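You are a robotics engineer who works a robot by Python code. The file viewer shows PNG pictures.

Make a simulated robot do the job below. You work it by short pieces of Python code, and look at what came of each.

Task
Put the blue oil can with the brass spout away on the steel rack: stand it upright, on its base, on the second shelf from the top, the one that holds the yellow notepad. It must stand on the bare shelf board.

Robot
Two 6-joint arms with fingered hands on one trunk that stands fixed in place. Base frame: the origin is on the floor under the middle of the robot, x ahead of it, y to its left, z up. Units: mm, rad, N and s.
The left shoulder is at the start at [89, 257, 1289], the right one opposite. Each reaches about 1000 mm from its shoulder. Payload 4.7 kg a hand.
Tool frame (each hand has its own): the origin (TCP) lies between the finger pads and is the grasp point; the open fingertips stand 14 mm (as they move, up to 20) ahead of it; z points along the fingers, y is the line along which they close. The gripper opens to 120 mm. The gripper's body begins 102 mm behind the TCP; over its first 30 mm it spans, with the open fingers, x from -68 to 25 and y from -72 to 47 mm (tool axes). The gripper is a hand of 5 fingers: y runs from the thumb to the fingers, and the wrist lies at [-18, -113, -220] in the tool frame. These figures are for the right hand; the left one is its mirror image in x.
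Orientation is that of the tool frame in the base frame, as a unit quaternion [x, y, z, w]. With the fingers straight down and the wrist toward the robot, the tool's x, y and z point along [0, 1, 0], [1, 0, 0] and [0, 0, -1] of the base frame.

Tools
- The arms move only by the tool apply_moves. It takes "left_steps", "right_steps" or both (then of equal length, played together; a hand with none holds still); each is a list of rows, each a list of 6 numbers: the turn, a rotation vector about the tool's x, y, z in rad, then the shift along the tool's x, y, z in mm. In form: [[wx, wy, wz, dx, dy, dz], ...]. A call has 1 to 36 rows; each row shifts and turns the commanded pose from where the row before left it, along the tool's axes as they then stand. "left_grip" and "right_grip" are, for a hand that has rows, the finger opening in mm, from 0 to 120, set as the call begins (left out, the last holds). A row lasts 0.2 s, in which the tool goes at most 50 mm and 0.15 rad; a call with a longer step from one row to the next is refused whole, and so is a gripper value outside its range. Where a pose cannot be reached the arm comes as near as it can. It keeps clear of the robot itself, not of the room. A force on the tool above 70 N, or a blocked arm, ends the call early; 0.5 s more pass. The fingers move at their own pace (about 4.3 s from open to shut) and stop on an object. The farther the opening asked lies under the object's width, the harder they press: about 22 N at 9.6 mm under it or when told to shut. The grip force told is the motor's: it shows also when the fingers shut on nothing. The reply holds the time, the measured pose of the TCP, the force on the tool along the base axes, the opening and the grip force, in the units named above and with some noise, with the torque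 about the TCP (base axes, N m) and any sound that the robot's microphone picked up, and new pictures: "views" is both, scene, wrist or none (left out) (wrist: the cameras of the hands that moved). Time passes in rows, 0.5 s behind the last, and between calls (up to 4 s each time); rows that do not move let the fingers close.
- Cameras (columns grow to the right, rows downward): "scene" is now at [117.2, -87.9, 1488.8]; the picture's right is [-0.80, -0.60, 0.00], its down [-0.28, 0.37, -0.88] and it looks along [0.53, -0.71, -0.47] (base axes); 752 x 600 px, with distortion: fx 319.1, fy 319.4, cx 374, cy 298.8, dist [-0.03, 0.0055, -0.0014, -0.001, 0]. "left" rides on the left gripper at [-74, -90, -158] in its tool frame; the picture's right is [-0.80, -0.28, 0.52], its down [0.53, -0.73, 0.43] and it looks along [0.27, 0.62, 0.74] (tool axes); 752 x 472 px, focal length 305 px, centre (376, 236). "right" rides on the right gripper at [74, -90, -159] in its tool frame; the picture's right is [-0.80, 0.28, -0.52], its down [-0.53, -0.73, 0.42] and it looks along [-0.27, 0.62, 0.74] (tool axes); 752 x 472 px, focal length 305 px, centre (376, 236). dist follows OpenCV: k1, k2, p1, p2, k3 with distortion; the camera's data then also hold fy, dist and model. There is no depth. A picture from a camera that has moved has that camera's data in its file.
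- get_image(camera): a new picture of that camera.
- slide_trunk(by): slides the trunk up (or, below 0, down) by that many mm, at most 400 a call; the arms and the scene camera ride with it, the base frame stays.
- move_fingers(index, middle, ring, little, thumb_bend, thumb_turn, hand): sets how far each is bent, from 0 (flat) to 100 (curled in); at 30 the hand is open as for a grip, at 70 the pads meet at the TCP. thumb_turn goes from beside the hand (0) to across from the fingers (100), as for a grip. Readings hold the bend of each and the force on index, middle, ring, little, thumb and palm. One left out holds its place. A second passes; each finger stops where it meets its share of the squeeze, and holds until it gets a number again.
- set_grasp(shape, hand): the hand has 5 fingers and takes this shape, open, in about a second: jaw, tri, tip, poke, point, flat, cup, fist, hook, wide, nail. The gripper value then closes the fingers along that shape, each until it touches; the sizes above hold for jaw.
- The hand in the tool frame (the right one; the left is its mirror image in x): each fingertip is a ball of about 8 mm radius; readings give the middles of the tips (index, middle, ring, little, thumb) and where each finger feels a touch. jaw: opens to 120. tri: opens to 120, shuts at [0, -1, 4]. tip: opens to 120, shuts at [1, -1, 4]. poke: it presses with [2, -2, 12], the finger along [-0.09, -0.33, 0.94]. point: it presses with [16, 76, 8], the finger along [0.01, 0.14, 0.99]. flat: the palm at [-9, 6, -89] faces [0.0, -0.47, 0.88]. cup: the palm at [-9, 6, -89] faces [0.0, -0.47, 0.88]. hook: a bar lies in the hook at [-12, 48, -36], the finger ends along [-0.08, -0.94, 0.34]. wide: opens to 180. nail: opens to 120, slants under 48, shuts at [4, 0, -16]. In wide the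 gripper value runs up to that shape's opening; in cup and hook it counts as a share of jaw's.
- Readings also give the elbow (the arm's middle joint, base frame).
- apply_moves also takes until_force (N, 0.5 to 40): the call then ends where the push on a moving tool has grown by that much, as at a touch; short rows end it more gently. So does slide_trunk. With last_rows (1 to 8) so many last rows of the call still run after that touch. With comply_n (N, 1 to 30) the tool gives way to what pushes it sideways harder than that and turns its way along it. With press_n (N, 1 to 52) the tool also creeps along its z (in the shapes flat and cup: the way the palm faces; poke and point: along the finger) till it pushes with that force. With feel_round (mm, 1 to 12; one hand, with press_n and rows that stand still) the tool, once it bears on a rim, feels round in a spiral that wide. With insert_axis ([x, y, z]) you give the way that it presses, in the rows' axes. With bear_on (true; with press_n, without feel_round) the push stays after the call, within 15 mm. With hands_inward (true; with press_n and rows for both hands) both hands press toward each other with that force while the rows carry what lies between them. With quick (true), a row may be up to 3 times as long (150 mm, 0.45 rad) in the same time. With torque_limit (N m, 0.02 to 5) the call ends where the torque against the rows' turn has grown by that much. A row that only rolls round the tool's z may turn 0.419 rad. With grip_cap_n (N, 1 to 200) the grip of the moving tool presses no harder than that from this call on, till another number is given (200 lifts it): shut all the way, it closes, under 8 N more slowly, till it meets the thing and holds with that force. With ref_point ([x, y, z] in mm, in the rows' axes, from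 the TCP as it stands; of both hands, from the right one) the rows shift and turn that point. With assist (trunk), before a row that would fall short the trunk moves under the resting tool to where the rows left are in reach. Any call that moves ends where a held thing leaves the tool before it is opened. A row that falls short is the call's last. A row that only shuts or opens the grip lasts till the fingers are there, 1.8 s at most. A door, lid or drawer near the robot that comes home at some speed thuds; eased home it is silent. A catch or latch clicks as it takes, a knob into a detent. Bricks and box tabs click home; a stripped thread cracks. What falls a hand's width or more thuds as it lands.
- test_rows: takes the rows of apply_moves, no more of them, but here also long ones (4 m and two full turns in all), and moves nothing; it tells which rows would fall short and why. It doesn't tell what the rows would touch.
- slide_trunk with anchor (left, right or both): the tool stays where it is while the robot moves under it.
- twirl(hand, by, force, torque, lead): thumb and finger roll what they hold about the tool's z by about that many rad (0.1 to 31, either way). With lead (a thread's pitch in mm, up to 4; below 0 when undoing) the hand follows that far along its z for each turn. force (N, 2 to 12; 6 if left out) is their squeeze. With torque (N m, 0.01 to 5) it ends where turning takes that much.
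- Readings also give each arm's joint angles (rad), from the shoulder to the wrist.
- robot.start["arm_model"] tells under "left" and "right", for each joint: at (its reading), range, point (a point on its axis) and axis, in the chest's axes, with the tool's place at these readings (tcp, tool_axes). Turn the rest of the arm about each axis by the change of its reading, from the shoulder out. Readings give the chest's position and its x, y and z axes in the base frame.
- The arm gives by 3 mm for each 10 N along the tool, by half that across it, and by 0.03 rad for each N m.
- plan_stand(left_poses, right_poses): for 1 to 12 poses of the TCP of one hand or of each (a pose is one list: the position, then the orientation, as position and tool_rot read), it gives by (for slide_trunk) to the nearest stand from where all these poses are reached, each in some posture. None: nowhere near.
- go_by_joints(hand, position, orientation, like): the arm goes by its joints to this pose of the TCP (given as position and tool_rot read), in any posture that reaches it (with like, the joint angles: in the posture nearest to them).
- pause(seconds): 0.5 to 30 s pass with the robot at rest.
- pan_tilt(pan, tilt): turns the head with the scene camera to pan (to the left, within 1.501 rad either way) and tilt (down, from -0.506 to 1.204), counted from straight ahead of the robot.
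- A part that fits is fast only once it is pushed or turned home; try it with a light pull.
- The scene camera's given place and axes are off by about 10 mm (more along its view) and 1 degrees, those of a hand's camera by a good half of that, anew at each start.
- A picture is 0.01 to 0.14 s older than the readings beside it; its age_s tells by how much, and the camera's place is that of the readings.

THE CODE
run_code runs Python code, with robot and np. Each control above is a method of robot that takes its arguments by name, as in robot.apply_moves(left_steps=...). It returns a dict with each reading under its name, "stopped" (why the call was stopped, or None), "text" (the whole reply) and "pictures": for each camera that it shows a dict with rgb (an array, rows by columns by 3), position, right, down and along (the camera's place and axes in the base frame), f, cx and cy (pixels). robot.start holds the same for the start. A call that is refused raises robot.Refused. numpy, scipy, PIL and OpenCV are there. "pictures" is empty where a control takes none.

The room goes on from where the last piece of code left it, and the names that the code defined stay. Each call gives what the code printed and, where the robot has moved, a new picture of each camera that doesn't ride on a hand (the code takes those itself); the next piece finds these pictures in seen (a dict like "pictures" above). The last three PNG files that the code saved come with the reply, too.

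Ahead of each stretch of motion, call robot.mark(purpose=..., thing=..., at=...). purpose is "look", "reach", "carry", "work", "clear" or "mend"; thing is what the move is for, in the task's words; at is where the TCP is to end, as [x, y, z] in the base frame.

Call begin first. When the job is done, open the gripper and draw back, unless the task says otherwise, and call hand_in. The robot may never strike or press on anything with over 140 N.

Request:
begin()

```text
The code runs in /workdir/runs/start0.
clock: 0.0
left_position: [704.3, -84.0, 1511.0]
left_tool_rot: [0.706, 0.708, -0.001, -0.002]
left_force: [-0.2, -0.2, -0.2]
left_torque: [0.03, -0.01, 0.01]
left_grip_width: 119.5
left_grasp_force: 0.1
left_shape: jaw
left_bend: [30.0, 30.0, 30.0, 30.0, 30.0, 97.0]
left_finger forces: [0.1, 0.1, 0.0, 0.0, 0.1, 0.1]
left_fingertips: [[-6.4, 68.1, 4.8], [12.8, 68.7, 5.1], [33.4, 68.8, -0.4], [51.7, 67.5, -22.4], [0.7, -69.3, 2.8]]
left_joint angles: [2.115, 0.054, 0.0, 0.592, 0.218, -1.972, 0.522]
left_elbow: [427.2, 85.0, 1489.7]
right_position: [295.7, -420.4, 1436.2]
right_tool_rot: [0.706, 0.708, 0.0, 0.0]
right_force: [0.3, 0.3, 0.7]
right_torque: [0.0, 0.0, -0.02]
right_grip_width: 119.5
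right_grasp_force: 0.1
right_shape: jaw
right_bend: [30.0, 30.0, 30.0, 30.0, 30.0, 97.0]
right_finger forces: [0.0, 0.0, 0.0, 0.0, 0.0, 0.0]
right_fingertips: [[6.9, 68.7, 3.9], [-13.1, 67.6, 5.3], [-33.0, 68.3, 0.5], [-50.9, 67.3, -21.8], [0.4, -69.0, 3.2]]
right_joint angles: [1.134, 2.075, 0.0, 2.121, -0.951, 1.731, -2.349]
right_elbow: [27.1, -641.2, 1452.8]
trunk travel left (down, up): [-733.0, 207.0]
chest position: [3.2, -3.0, 1257.5]
chest axes: [[1.0, 0.0004, -0.0031], [-0.0004, 1.0, 0.0026], [0.0031, -0.0026, 1.0]]
head pan, tilt: [-0.932, 0.482]
at 0 s; pictures: scene
```

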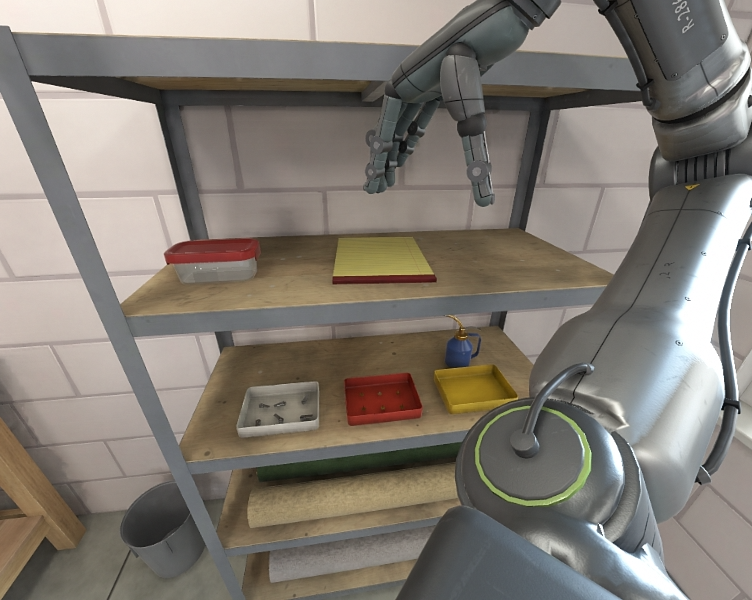

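```python
import json, cv2
from PIL import Image
s=robot.start
print(s.keys())
print(json.dumps(s['arm_model'],default=lambda o: np.array(o).tolist()))
p=s['pictures']['scene']
print({k:v for k,v in p.items() if k!='rgb'})
pics={}
for c in ['scene','left','right']:
    r=robot.get_image(camera=c)
    q=r['pictures'][c]
    pics[c]=q
    print(c,{k:v for k,v in q.items() if k!='rgb'})
    Image.fromarray(q['rgb']).resize((q['rgb'].shape[1]*2,q['rgb'].shape[0]*2),Image.LANCZOS).save(f'{c}0.png')
```

```text
dict_keys(['stopped', 'text', 'clock', 'left_position', 'left_tool_rot', 'left_force', 'left_torque', 'left_grip_width', 'left_grasp_force', 'left_shape', 'left_bend', 'left_finger forces', 'left_fingertips', 'left_joint angles', 'left_elbow', 'right_position', 'right_tool_rot', 'right_force', 'right_torque', 'right_grip_width', 'right_grasp_force', 'right_shape', 'right_bend', 'right_finger forces', 'right_fingertips', 'right_joint angles', 'right_elbow', 'trunk travel left (down, up)', 'chest position', 'chest axes', 'head pan, tilt', 'pictures', 'arm_model'])
{"left": {"at": [2.11482, 0.05393, 0.0, 0.59132, 0.21852, -1.97257, 0.52203], "range": [[-1.15192, 2.96706], [-0.40143, 2.56563], [0.0, 0.0], [0.03491, 2.51327], [-2.86234, 2.86234], [-2.00713, 2.00713], [-3.00197, 3.00197]], "point": [[66.1, 194.6, 0.0], [85.1, 260.2, 32.3], [191.2, 211.5, 85.0], [422.0, 89.8, 234.3], [492.5, 42.2, 302.8], [580.7, -58.7, 479.4], [614.0, -58.9, 435.7]], "axis": [[0.0009, -0.9561, -0.293], [-0.5201, -0.2507, 0.8165], [0.0, 0.0, 0.0], [-0.2072, -0.8904, -0.4054], [-0.398, 0.4553, -0.7965], [-0.3959, -0.8684, -0.2985], [-0.6061, 0.0029, 0.7954]], "slides": [false, false, false, false, false, false, false], "tcp": [695.3, -77.4, 259.8], "tool_axes": [[-0.0008, 1.0, -0.0042], [1.0,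 0.0008, 0.0053], [0.0053, -0.0042, -1.0]]}, "right": {"at": [1.13516, 2.07467, 0.0, 2.12005, -0.95103, 1.73154, -2.34974], "range": [[-1.15192, 2.96706], [-0.40143, 2.56563], [0.0, 0.0], [0.03491, 2.51327], [-2.86234, 2.86234], [-2.00713, 2.00713], [-3.00197, 3.00197]], "point": [[66.1, -188.0, 1.0], [86.3, -259.7, 13.6], [62.6, -376.2, 61.4], [21.0, -639.2, 200.9], [70.3, -586.1, 282.6], [171.0, -429.8, 403.4], [204.3, -430.0, 359.6]], "axis": [[-0.0009, -0.9546, 0.298], [-0.4193, -0.2702, -0.8667], [0.0, 0.0, 0.0], [-0.8889, 0.3165, 0.3313], [0.4541, 0.7052, 0.5446], [-0.5662, 0.7003, -0.4348], [0.6065, -0.0034, -0.7951]], "slides": [false, false, false, false, false, false, false], "tcp": [285.7, -412.9, 183.7], "tool_axes": [[-0.0005, 1.0, -0.0046], [1.0, 0.0005, 0.0058], [0.0058, -0.0046, -1.0]]}}
{'position': array([ 117.2,  -87.9, 1488.8]), 'right': array([-0.8021, -0.5972,  0.0009]), 'down': array([-0.279 ,  0.3733, -0.8847]), 'along': array([ 0.528 , -0.7099, -0.4661]), 'f': 319.1, 'cx': 374.0, 'cy': 298.8, 'fy': 319.4, 'dist': array([-0.03  ,  0.0055, -0.0014, -0.001 ,  0.    ]), 'model': 'radial', 'age_s': 0.037}
scene {'position': array([ 117.2,  -87.9, 1488.8]), 'right': array([-0.8021, -0.5972,  0.0009]), 'down': array([-0.279 ,  0.3733, -0.8847]), 'along': array([ 0.528 , -0.7099, -0.4661]), 'f': 319.1, 'cx': 374.0, 'cy': 298.8, 'fy': 319.4, 'dist': array([-0.03  ,  0.0055, -0.0014, -0.001 ,  0.    ]), 'model': 'radial', 'age_s': 0.037}
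left {'position': array([ 615.5, -158.3, 1668.7]), 'right': array([-0.279 , -0.8043, -0.5247]), 'down': array([-0.7345,  0.5307, -0.4229]), 'along': array([ 0.6187,  0.2674, -0.7388]), 'f': 305.0, 'cx': 376.0, 'cy': 236.0, 'age_s': 0.034}
right {'position': array([ 203.8, -347.6, 1593.8]), 'right': array([ 0.2811, -0.8037,  0.5244]), 'down': array([-0.7316, -0.5332, -0.4249]), 'along': array([ 0.621 , -0.2642, -0.7379]), 'f': 305.0, 'cx': 376.0, 'cy': 236.0, 'age_s': 0.035}
at 0 s; pictures: scene0.png, left0.png, right0.png
```

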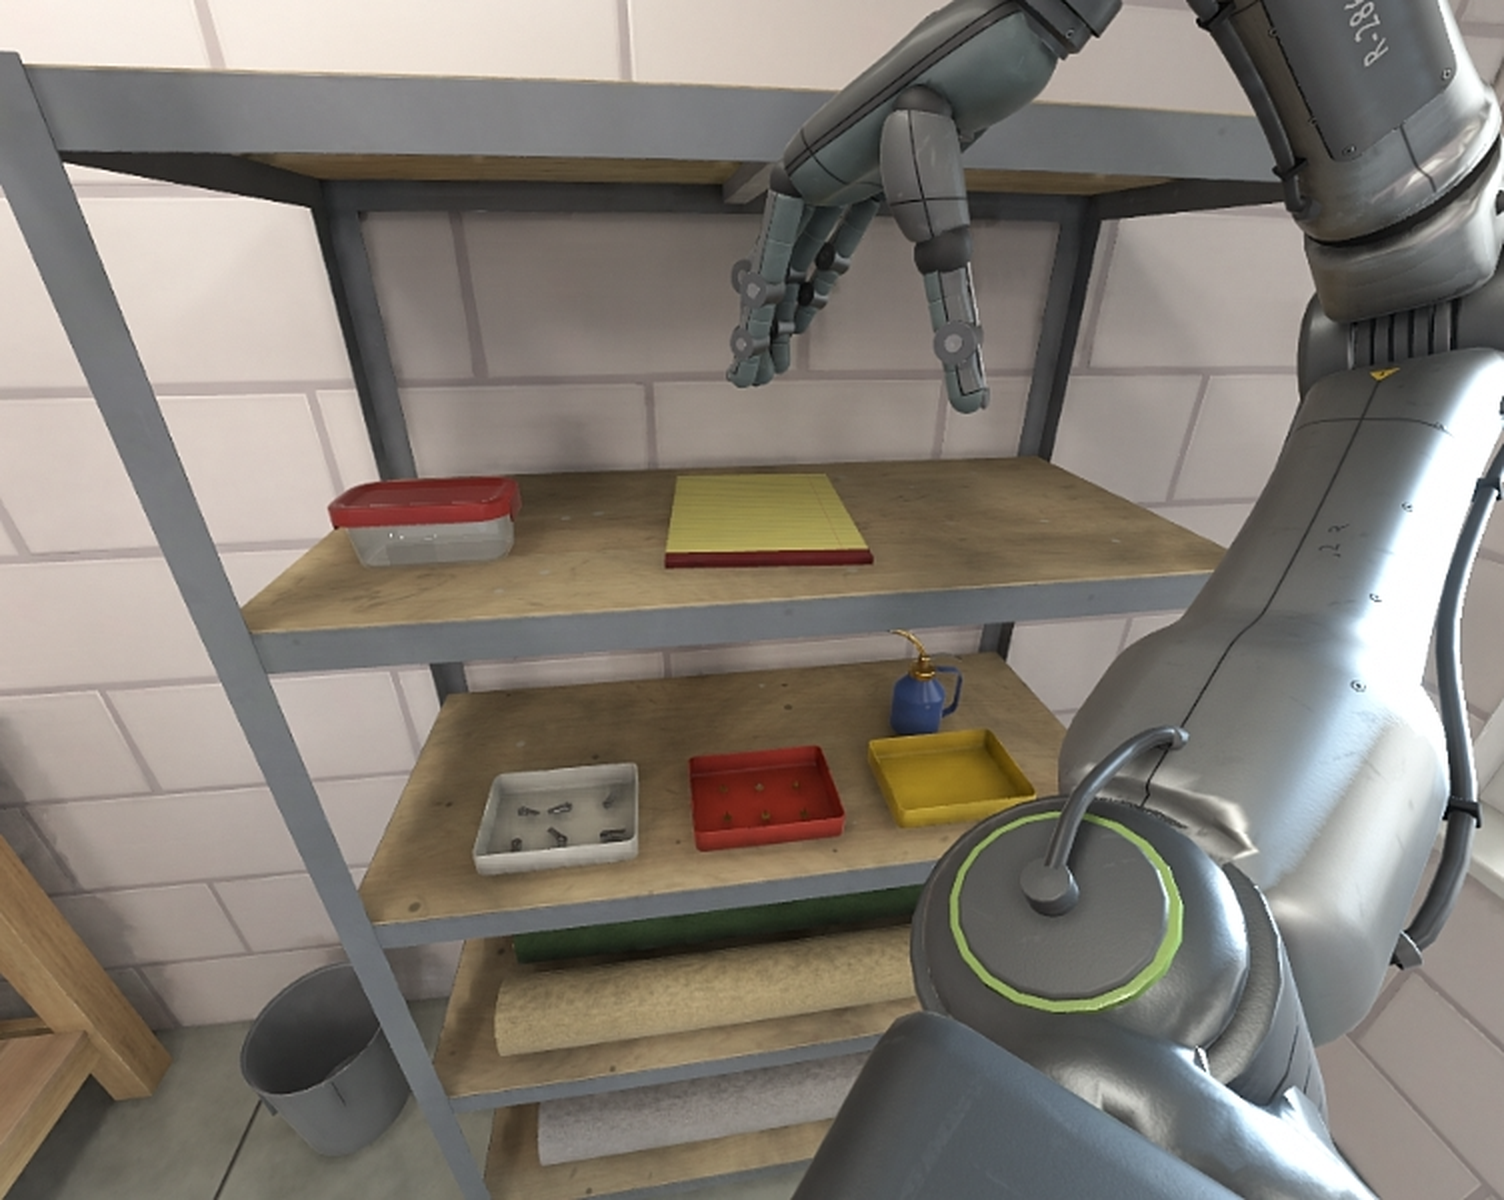

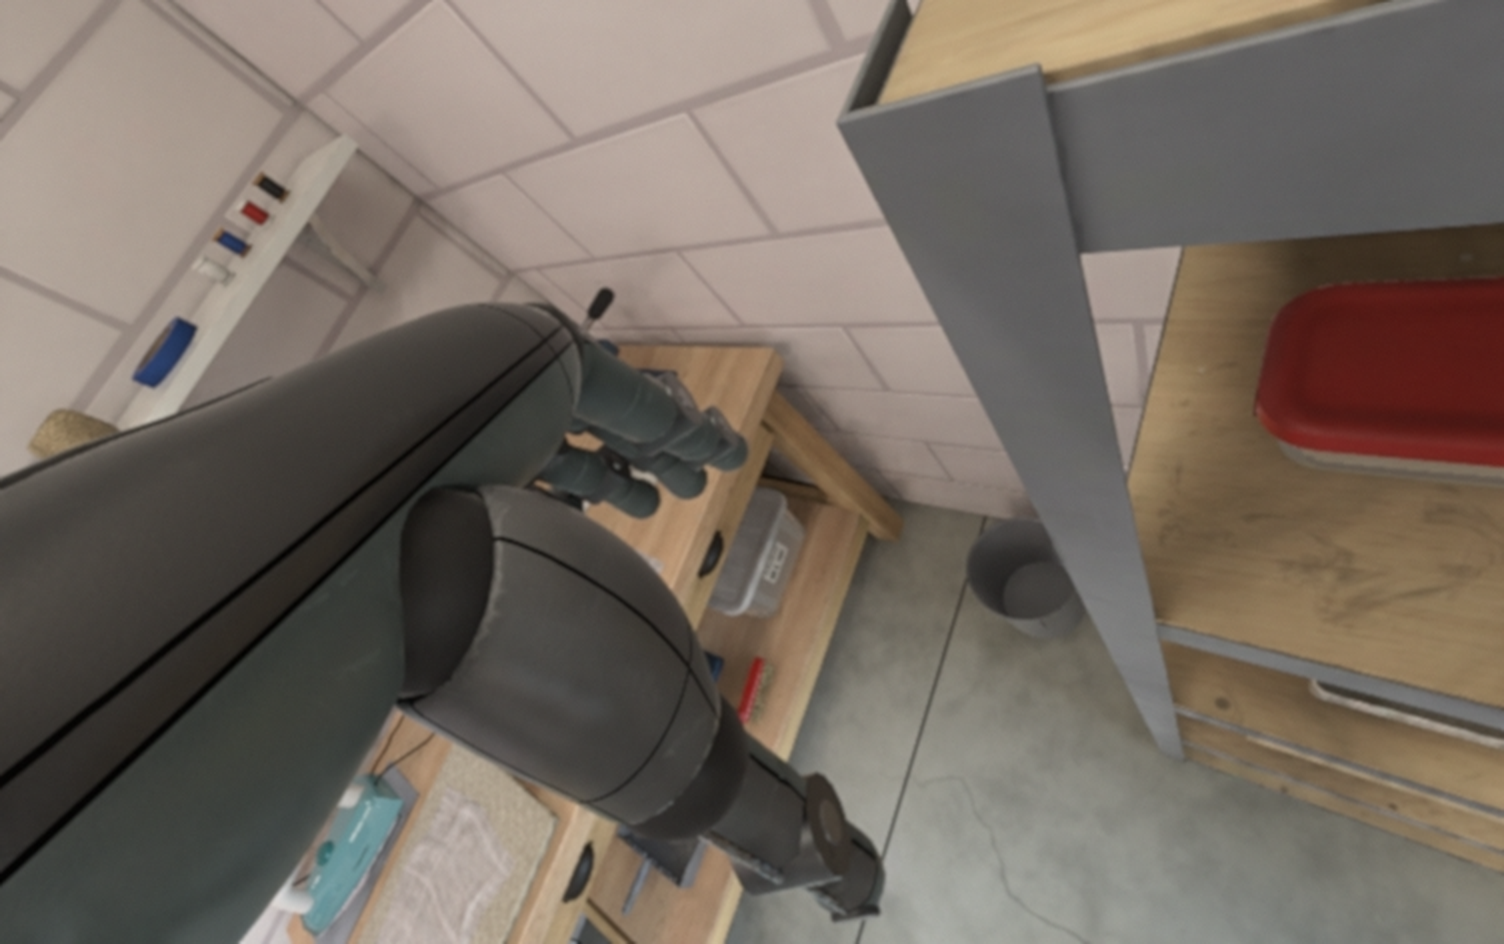

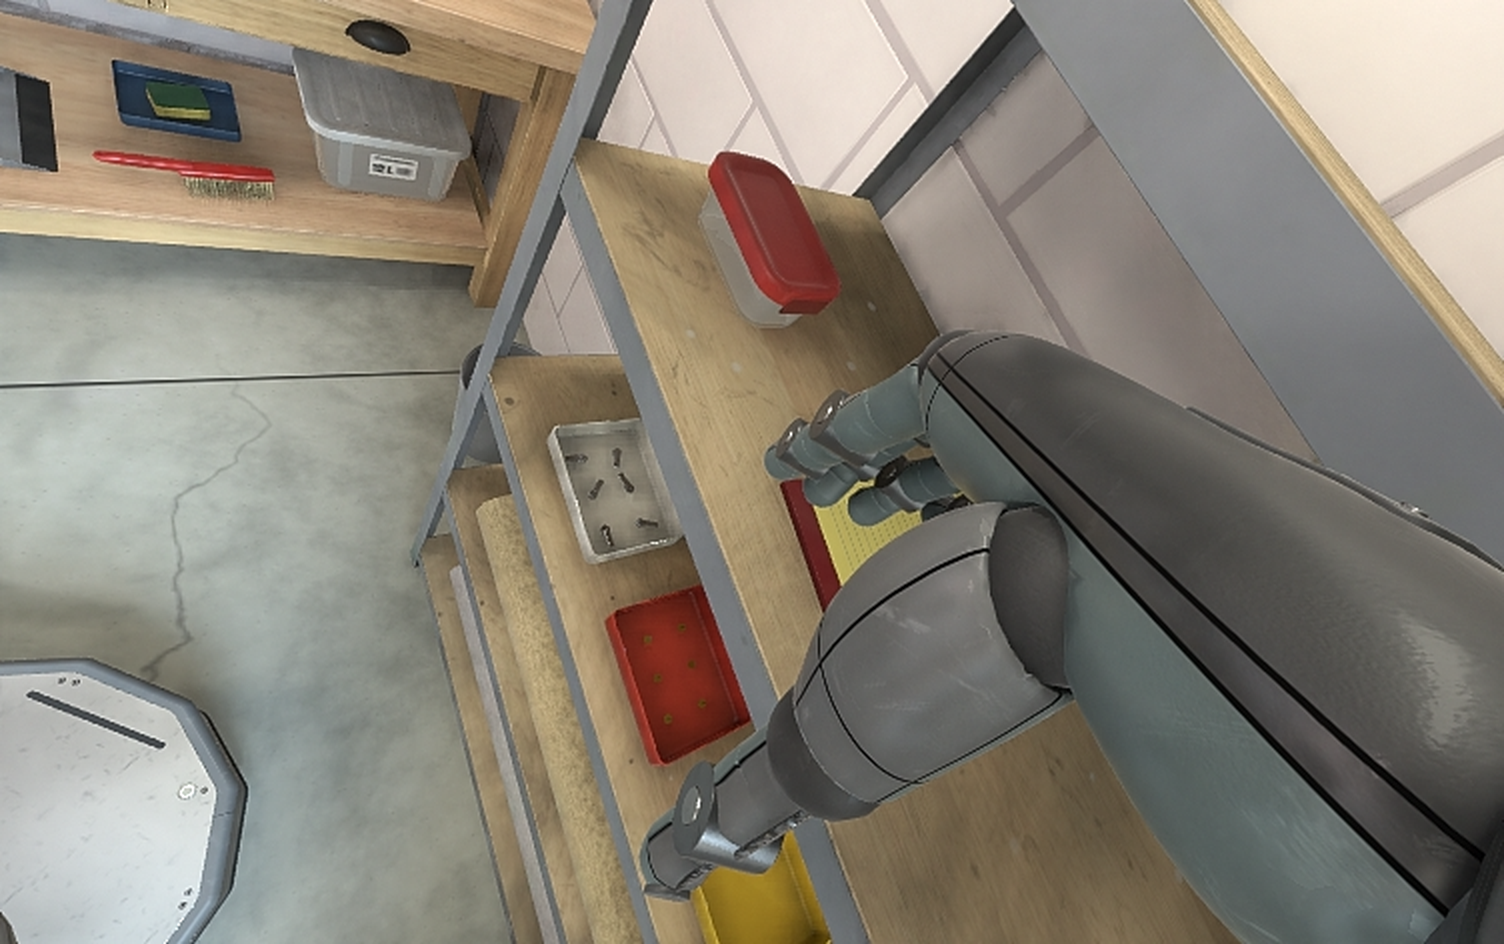

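```python
from scipy.spatial.transform import Rotation as Rot
from PIL import ImageDraw
def K(p): return np.array([[p['f'],0,p['cx']],[0,p.get('fy',p['f']),p['cy']],[0,0,1.]])
def Rm(p):
    M=np.array([p['right'],p['down'],p['along']]).T
    u,_,vt=np.linalg.svd(M); return u@vt
def ray(p,uv):
    d=np.array(p.get('dist',np.zeros(5)),float)
    n=cv2.undistortPoints(np.array([[uv]],float),K(p),d)[0,0]
    v=Rm(p)@np.array([n[0],n[1],1.]); return np.array(p['position'],float),v/np.linalg.norm(v)
def proj(p,X):
    X=np.atleast_2d(np.array(X,float)); c=(X-p['position'])@Rm(p)
    d=np.array(p.get('dist',np.zeros(5)),float)
    uv,_=cv2.projectPoints(c,np.zeros(3),np.zeros(3),K(p),d); return uv[:,0]
def tri(obs):
    A=np.zeros((3,3));b=np.zeros(3)
    for p,uv in obs:
        o,v=ray(p,uv);M=np.eye(3)-np.outer(v,v);A+=M;b+=M@o
    X=np.linalg.solve(A,b)
    return X,[np.round(proj(p,X)[0]-uv,1) for p,uv in obs]
def onz(p,uv,z):
    o,v=ray(p,uv);return o+v*(z-o[2])/v[2]
def crop(p,x0,y0,x1,y1,sc,name,step=10,gain=1.0,pts=None):
    a=p['rgb'][y0:y1,x0:x1].astype(float)
    a=(255*(a/255)**(1/gain)).clip(0,255).astype(np.uint8)
    im=Image.fromarray(a).resize(((x1-x0)*sc,(y1-y0)*sc),Image.BICUBIC);d=ImageDraw.Draw(im)
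    for x in range((x0//step+1)*step,x1,step):
        X=(x-x0+.5)*sc;d.line([(X,0),(X,8)],fill=(0,255,0));d.text((X-8,9),str(x),fill=(0,255,0))
        for y in range((y0//step+1)*step,y1,step):
            Y=(y-y0+.5)*sc;d.point([(X,Y),(X+1,Y),(X,Y+1),(X+1,Y+1)],fill=(0,255,0))
    for y in range((y0//step+1)*step,y1,step):
        Y=(y-y0+.5)*sc;d.line([(0,Y),(8,Y)],fill=(0,255,0));d.text((10,Y-5),str(y),fill=(0,255,0))
    if pts is not None:
        for u,v in pts:
            X=(u-x0+.5)*sc;Y=(v-y0+.5)*sc;d.ellipse([X-1.5,Y-1.5,X+1.5,Y+1.5],fill=(255,0,255))
    im.save(name)
np.set_printoptions(precision=3,suppress=True,linewidth=160)
S0,L0,R0=pics['scene'],pics['left'],pics['right']
crop(S0,420,300,540,420,10,'a.png')
crop(S0,160,320,440,490,5,'b.png')
crop(R0,190,150,440,472,4,'c.png')
```

```text
at 0 s; pictures: a.png, b.png, c.png
```

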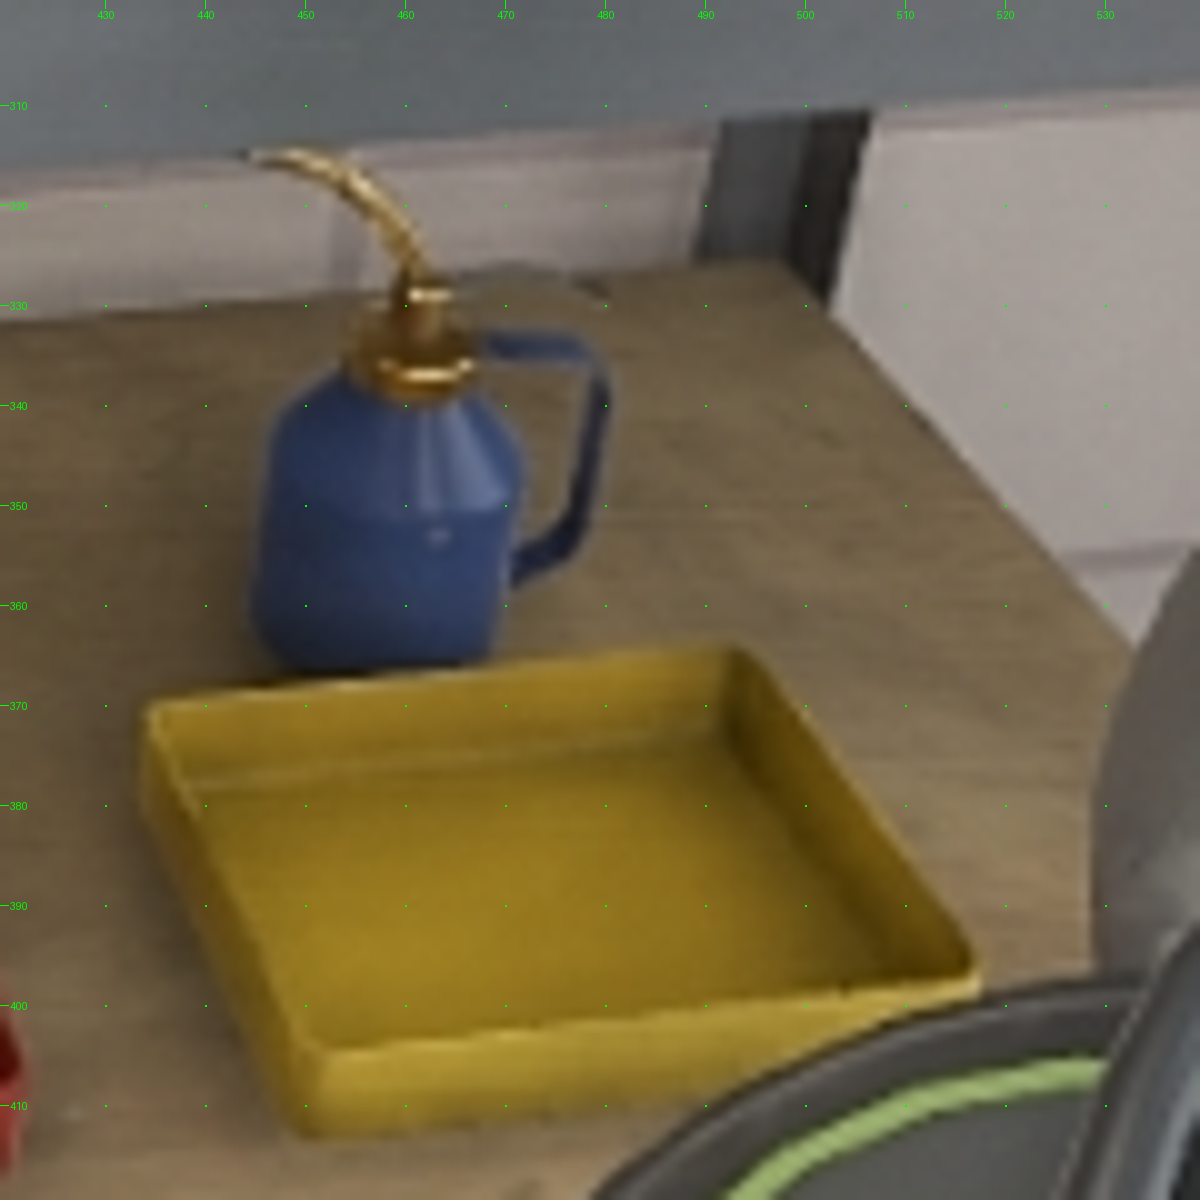

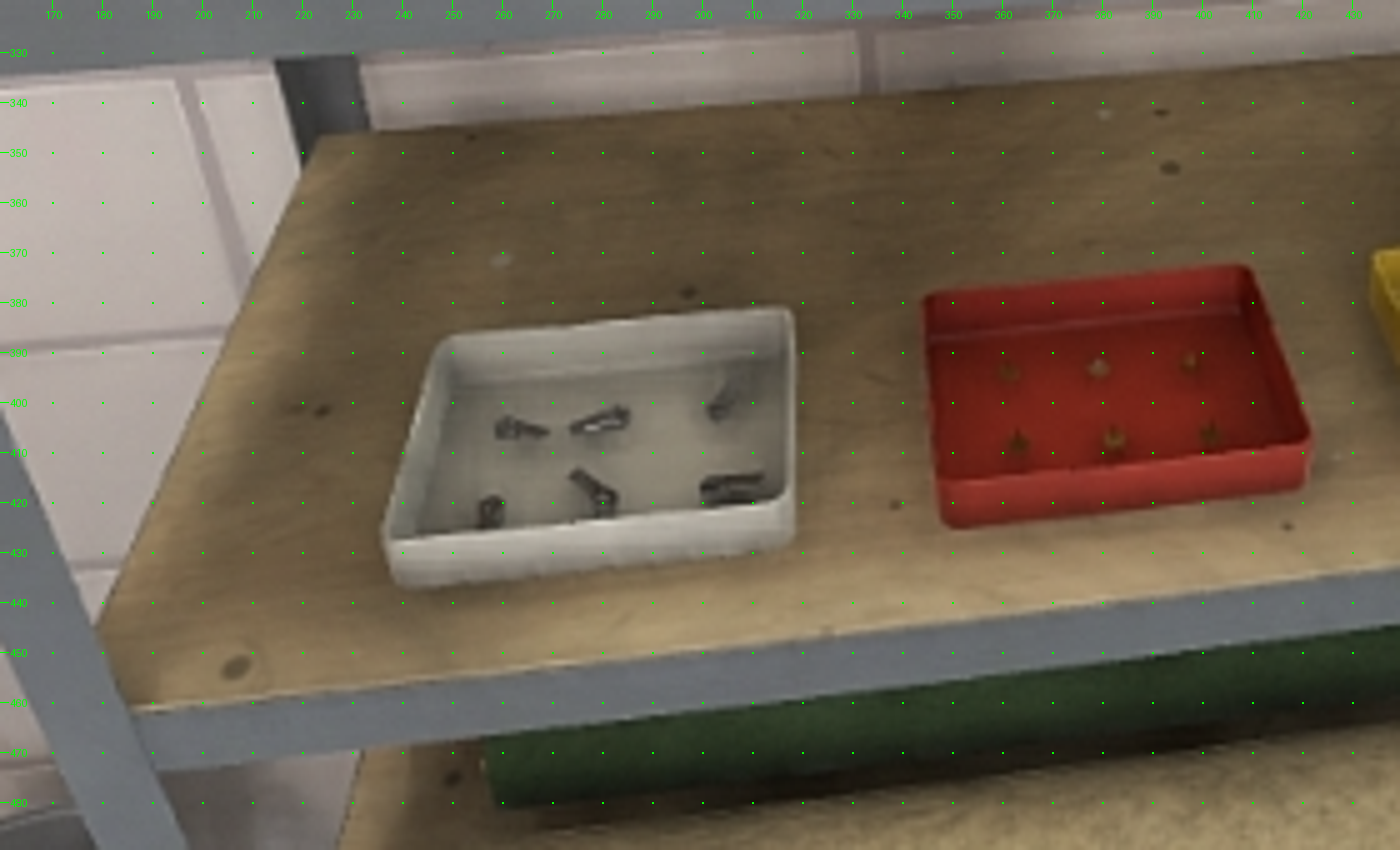

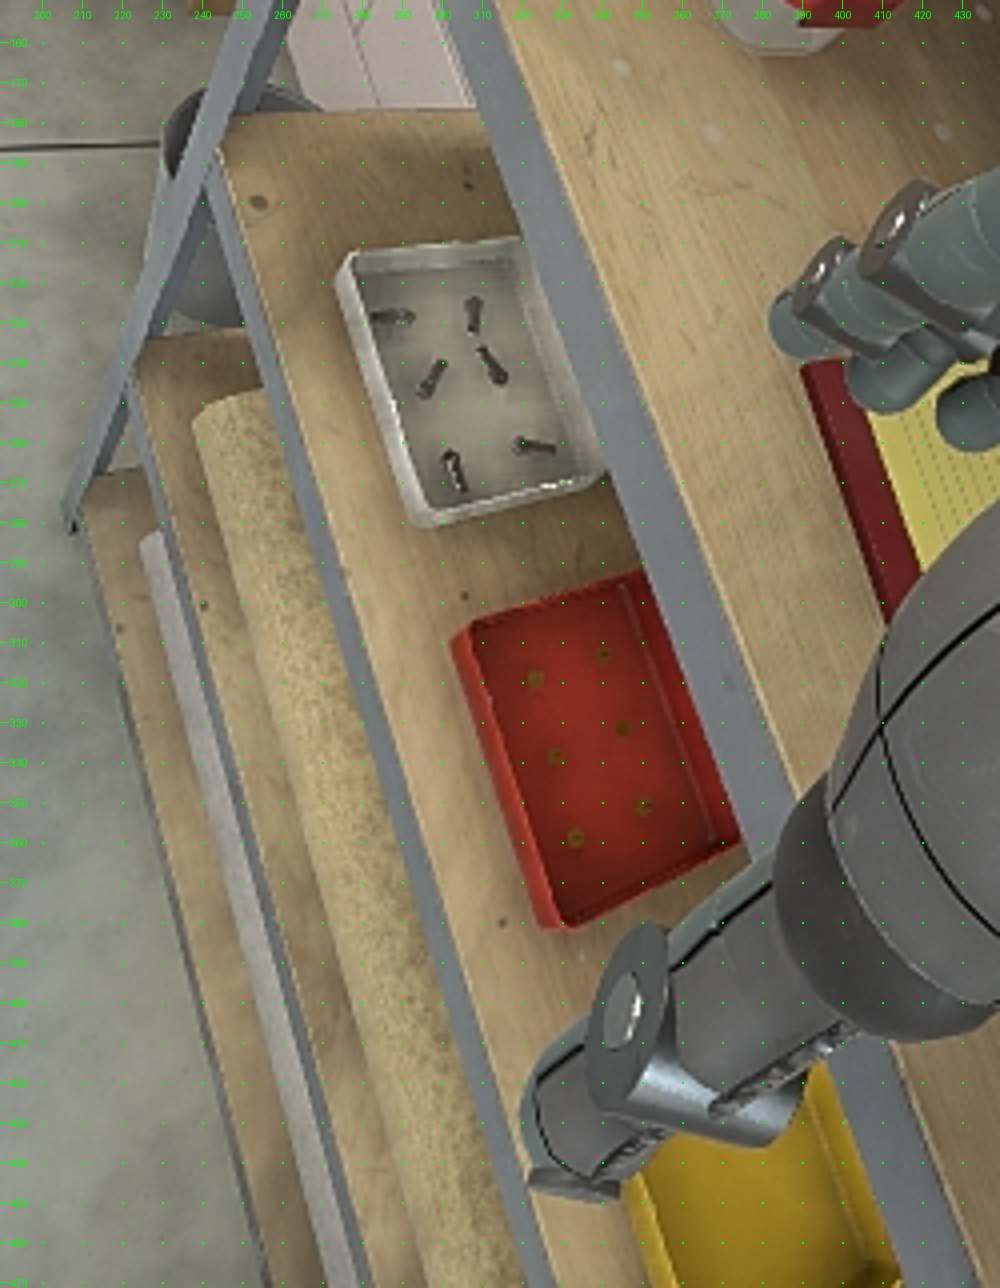

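```python
crop(S0,0,10,160,170,6,'a.png')
crop(S0,100,215,380,355,5,'b.png')
crop(R0,260,50,480,260,5,'c.png')
P3={'knot':[(S0,(206.7,452.8)),(R0,(254,200)),(L0,(610.7,351.3))],
'k2':[(S0,(338.5,420.3)),(R0,(305.6,298.3))],
'k3':[(S0,(417,424.6)),(R0,(314.8,380))],
'k4':[(S0,(224,401.6)),(R0,(306.5,195.7))],
'n1':[(S0,(363.3,408)),(R0,(323.3,319))],
'n3':[(S0,(401.7,406.3)),(R0,(333.3,359))],
'n6':[(S0,(397.5,391.6)),(R0,(350.5,351))],
}
for k,o in P3.items(): print(k,*tri(o))
```

```text
knot [ 696.882 -245.983  849.436] [array([ 4.1, -2.6]), array([-0.7, -0.3]), array([-4.2,  0.6])]
k2 [ 534.61  -498.819  828.433] [array([0.6, 0.2]), array([ 0.1, -0.6])]
k3 [ 365.204 -606.999  829.538] [array([0.4, 0.1]), array([ 0. , -0.4])]
k4 [ 832.86  -356.751  825.812] [array([0.7, 0.4]), array([ 0.1, -0.7])]
n1 [ 504.786 -564.12   836.224] [array([0.5, 0.2]), array([ 0.1, -0.6])]
n3 [ 425.691 -629.644  836.991] [array([0.4, 0.1]), array([ 0. , -0.5])]
n6 [ 462.139 -665.171  841.267] [array([0.5, 0.1]), array([ 0. , -0.6])]
at 0 s; pictures: a.png, b.png, c.png
```

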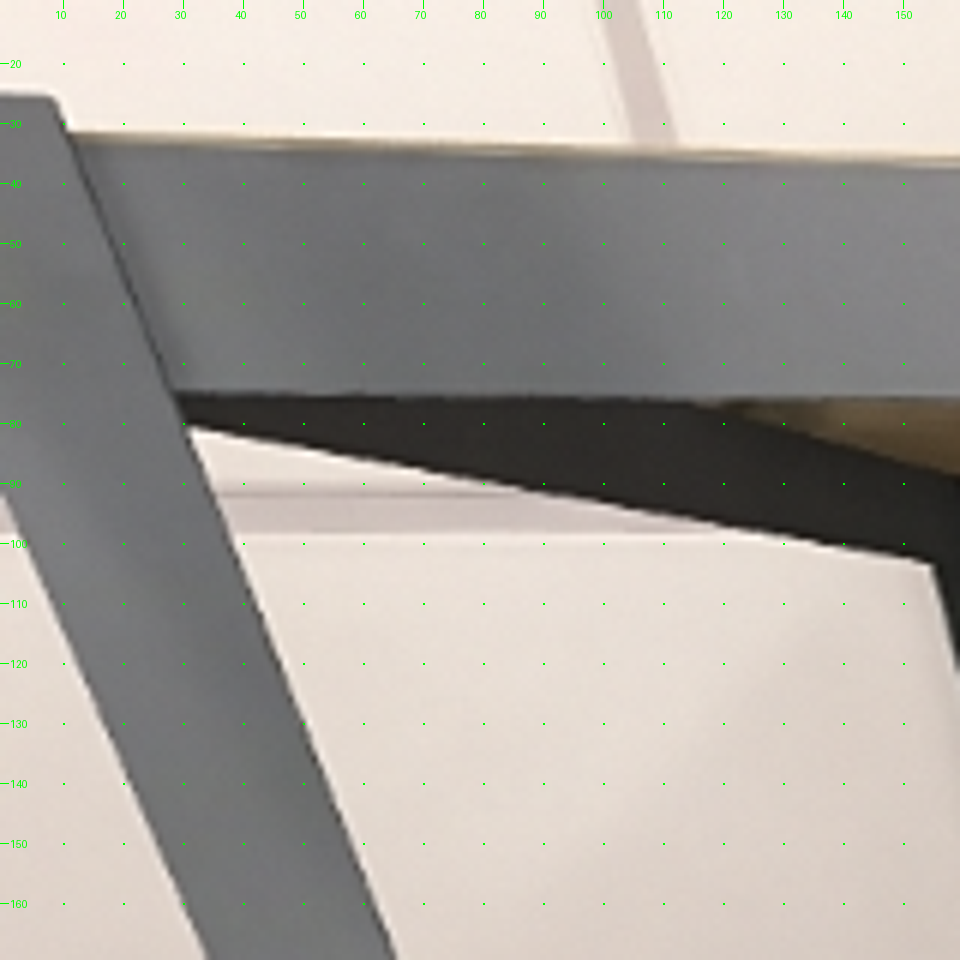

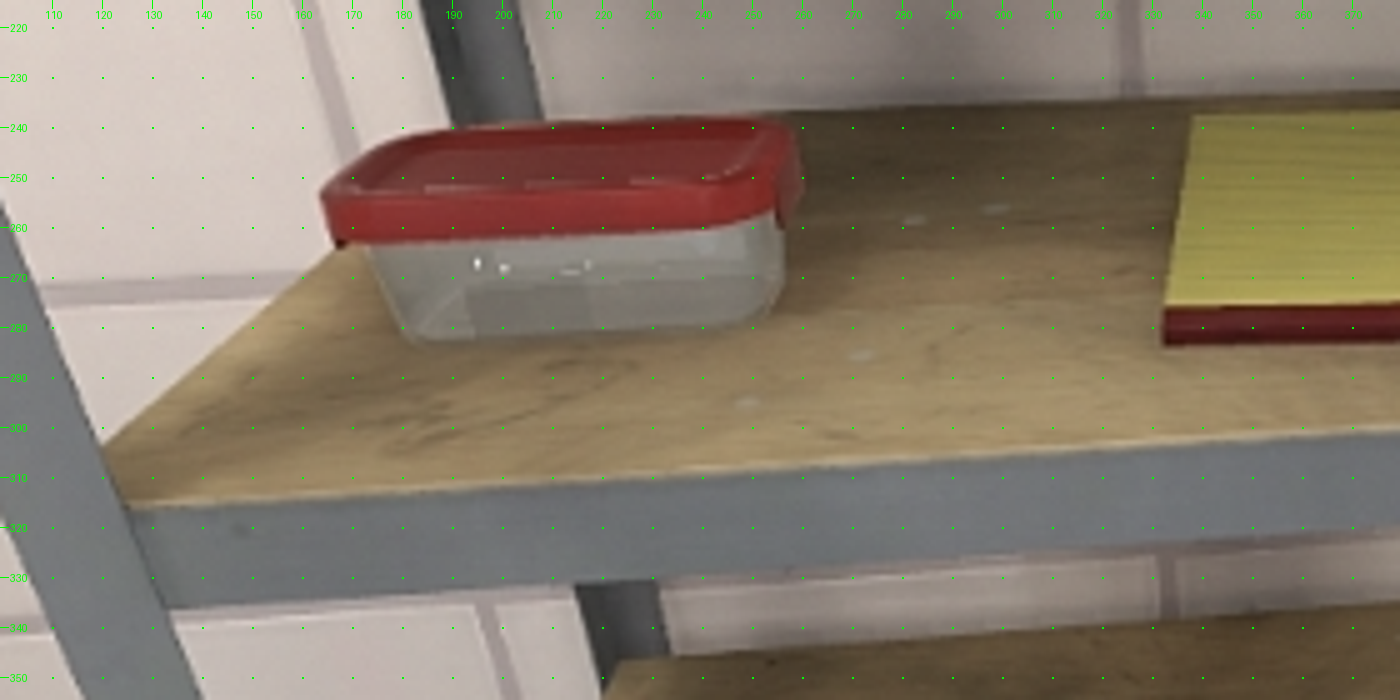

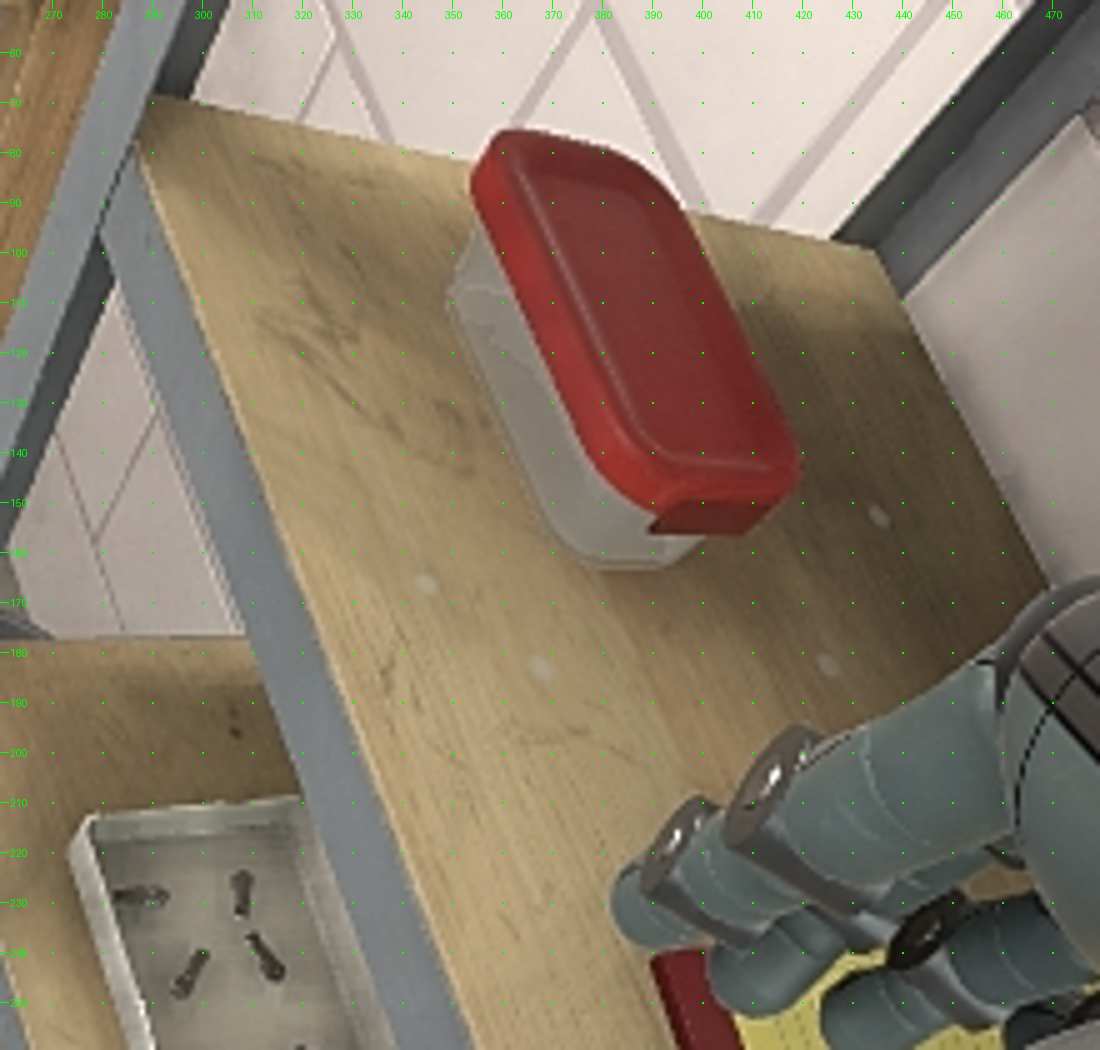

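```python
crop(L0,400,0,752,300,4,'a.png',step=20)
crop(L0,540,280,752,450,6,'b.png')
crop(S0,320,70,660,340,4,'c.png',step=20)
```

```text
at 0 s; pictures: a.png, b.png, c.png
```

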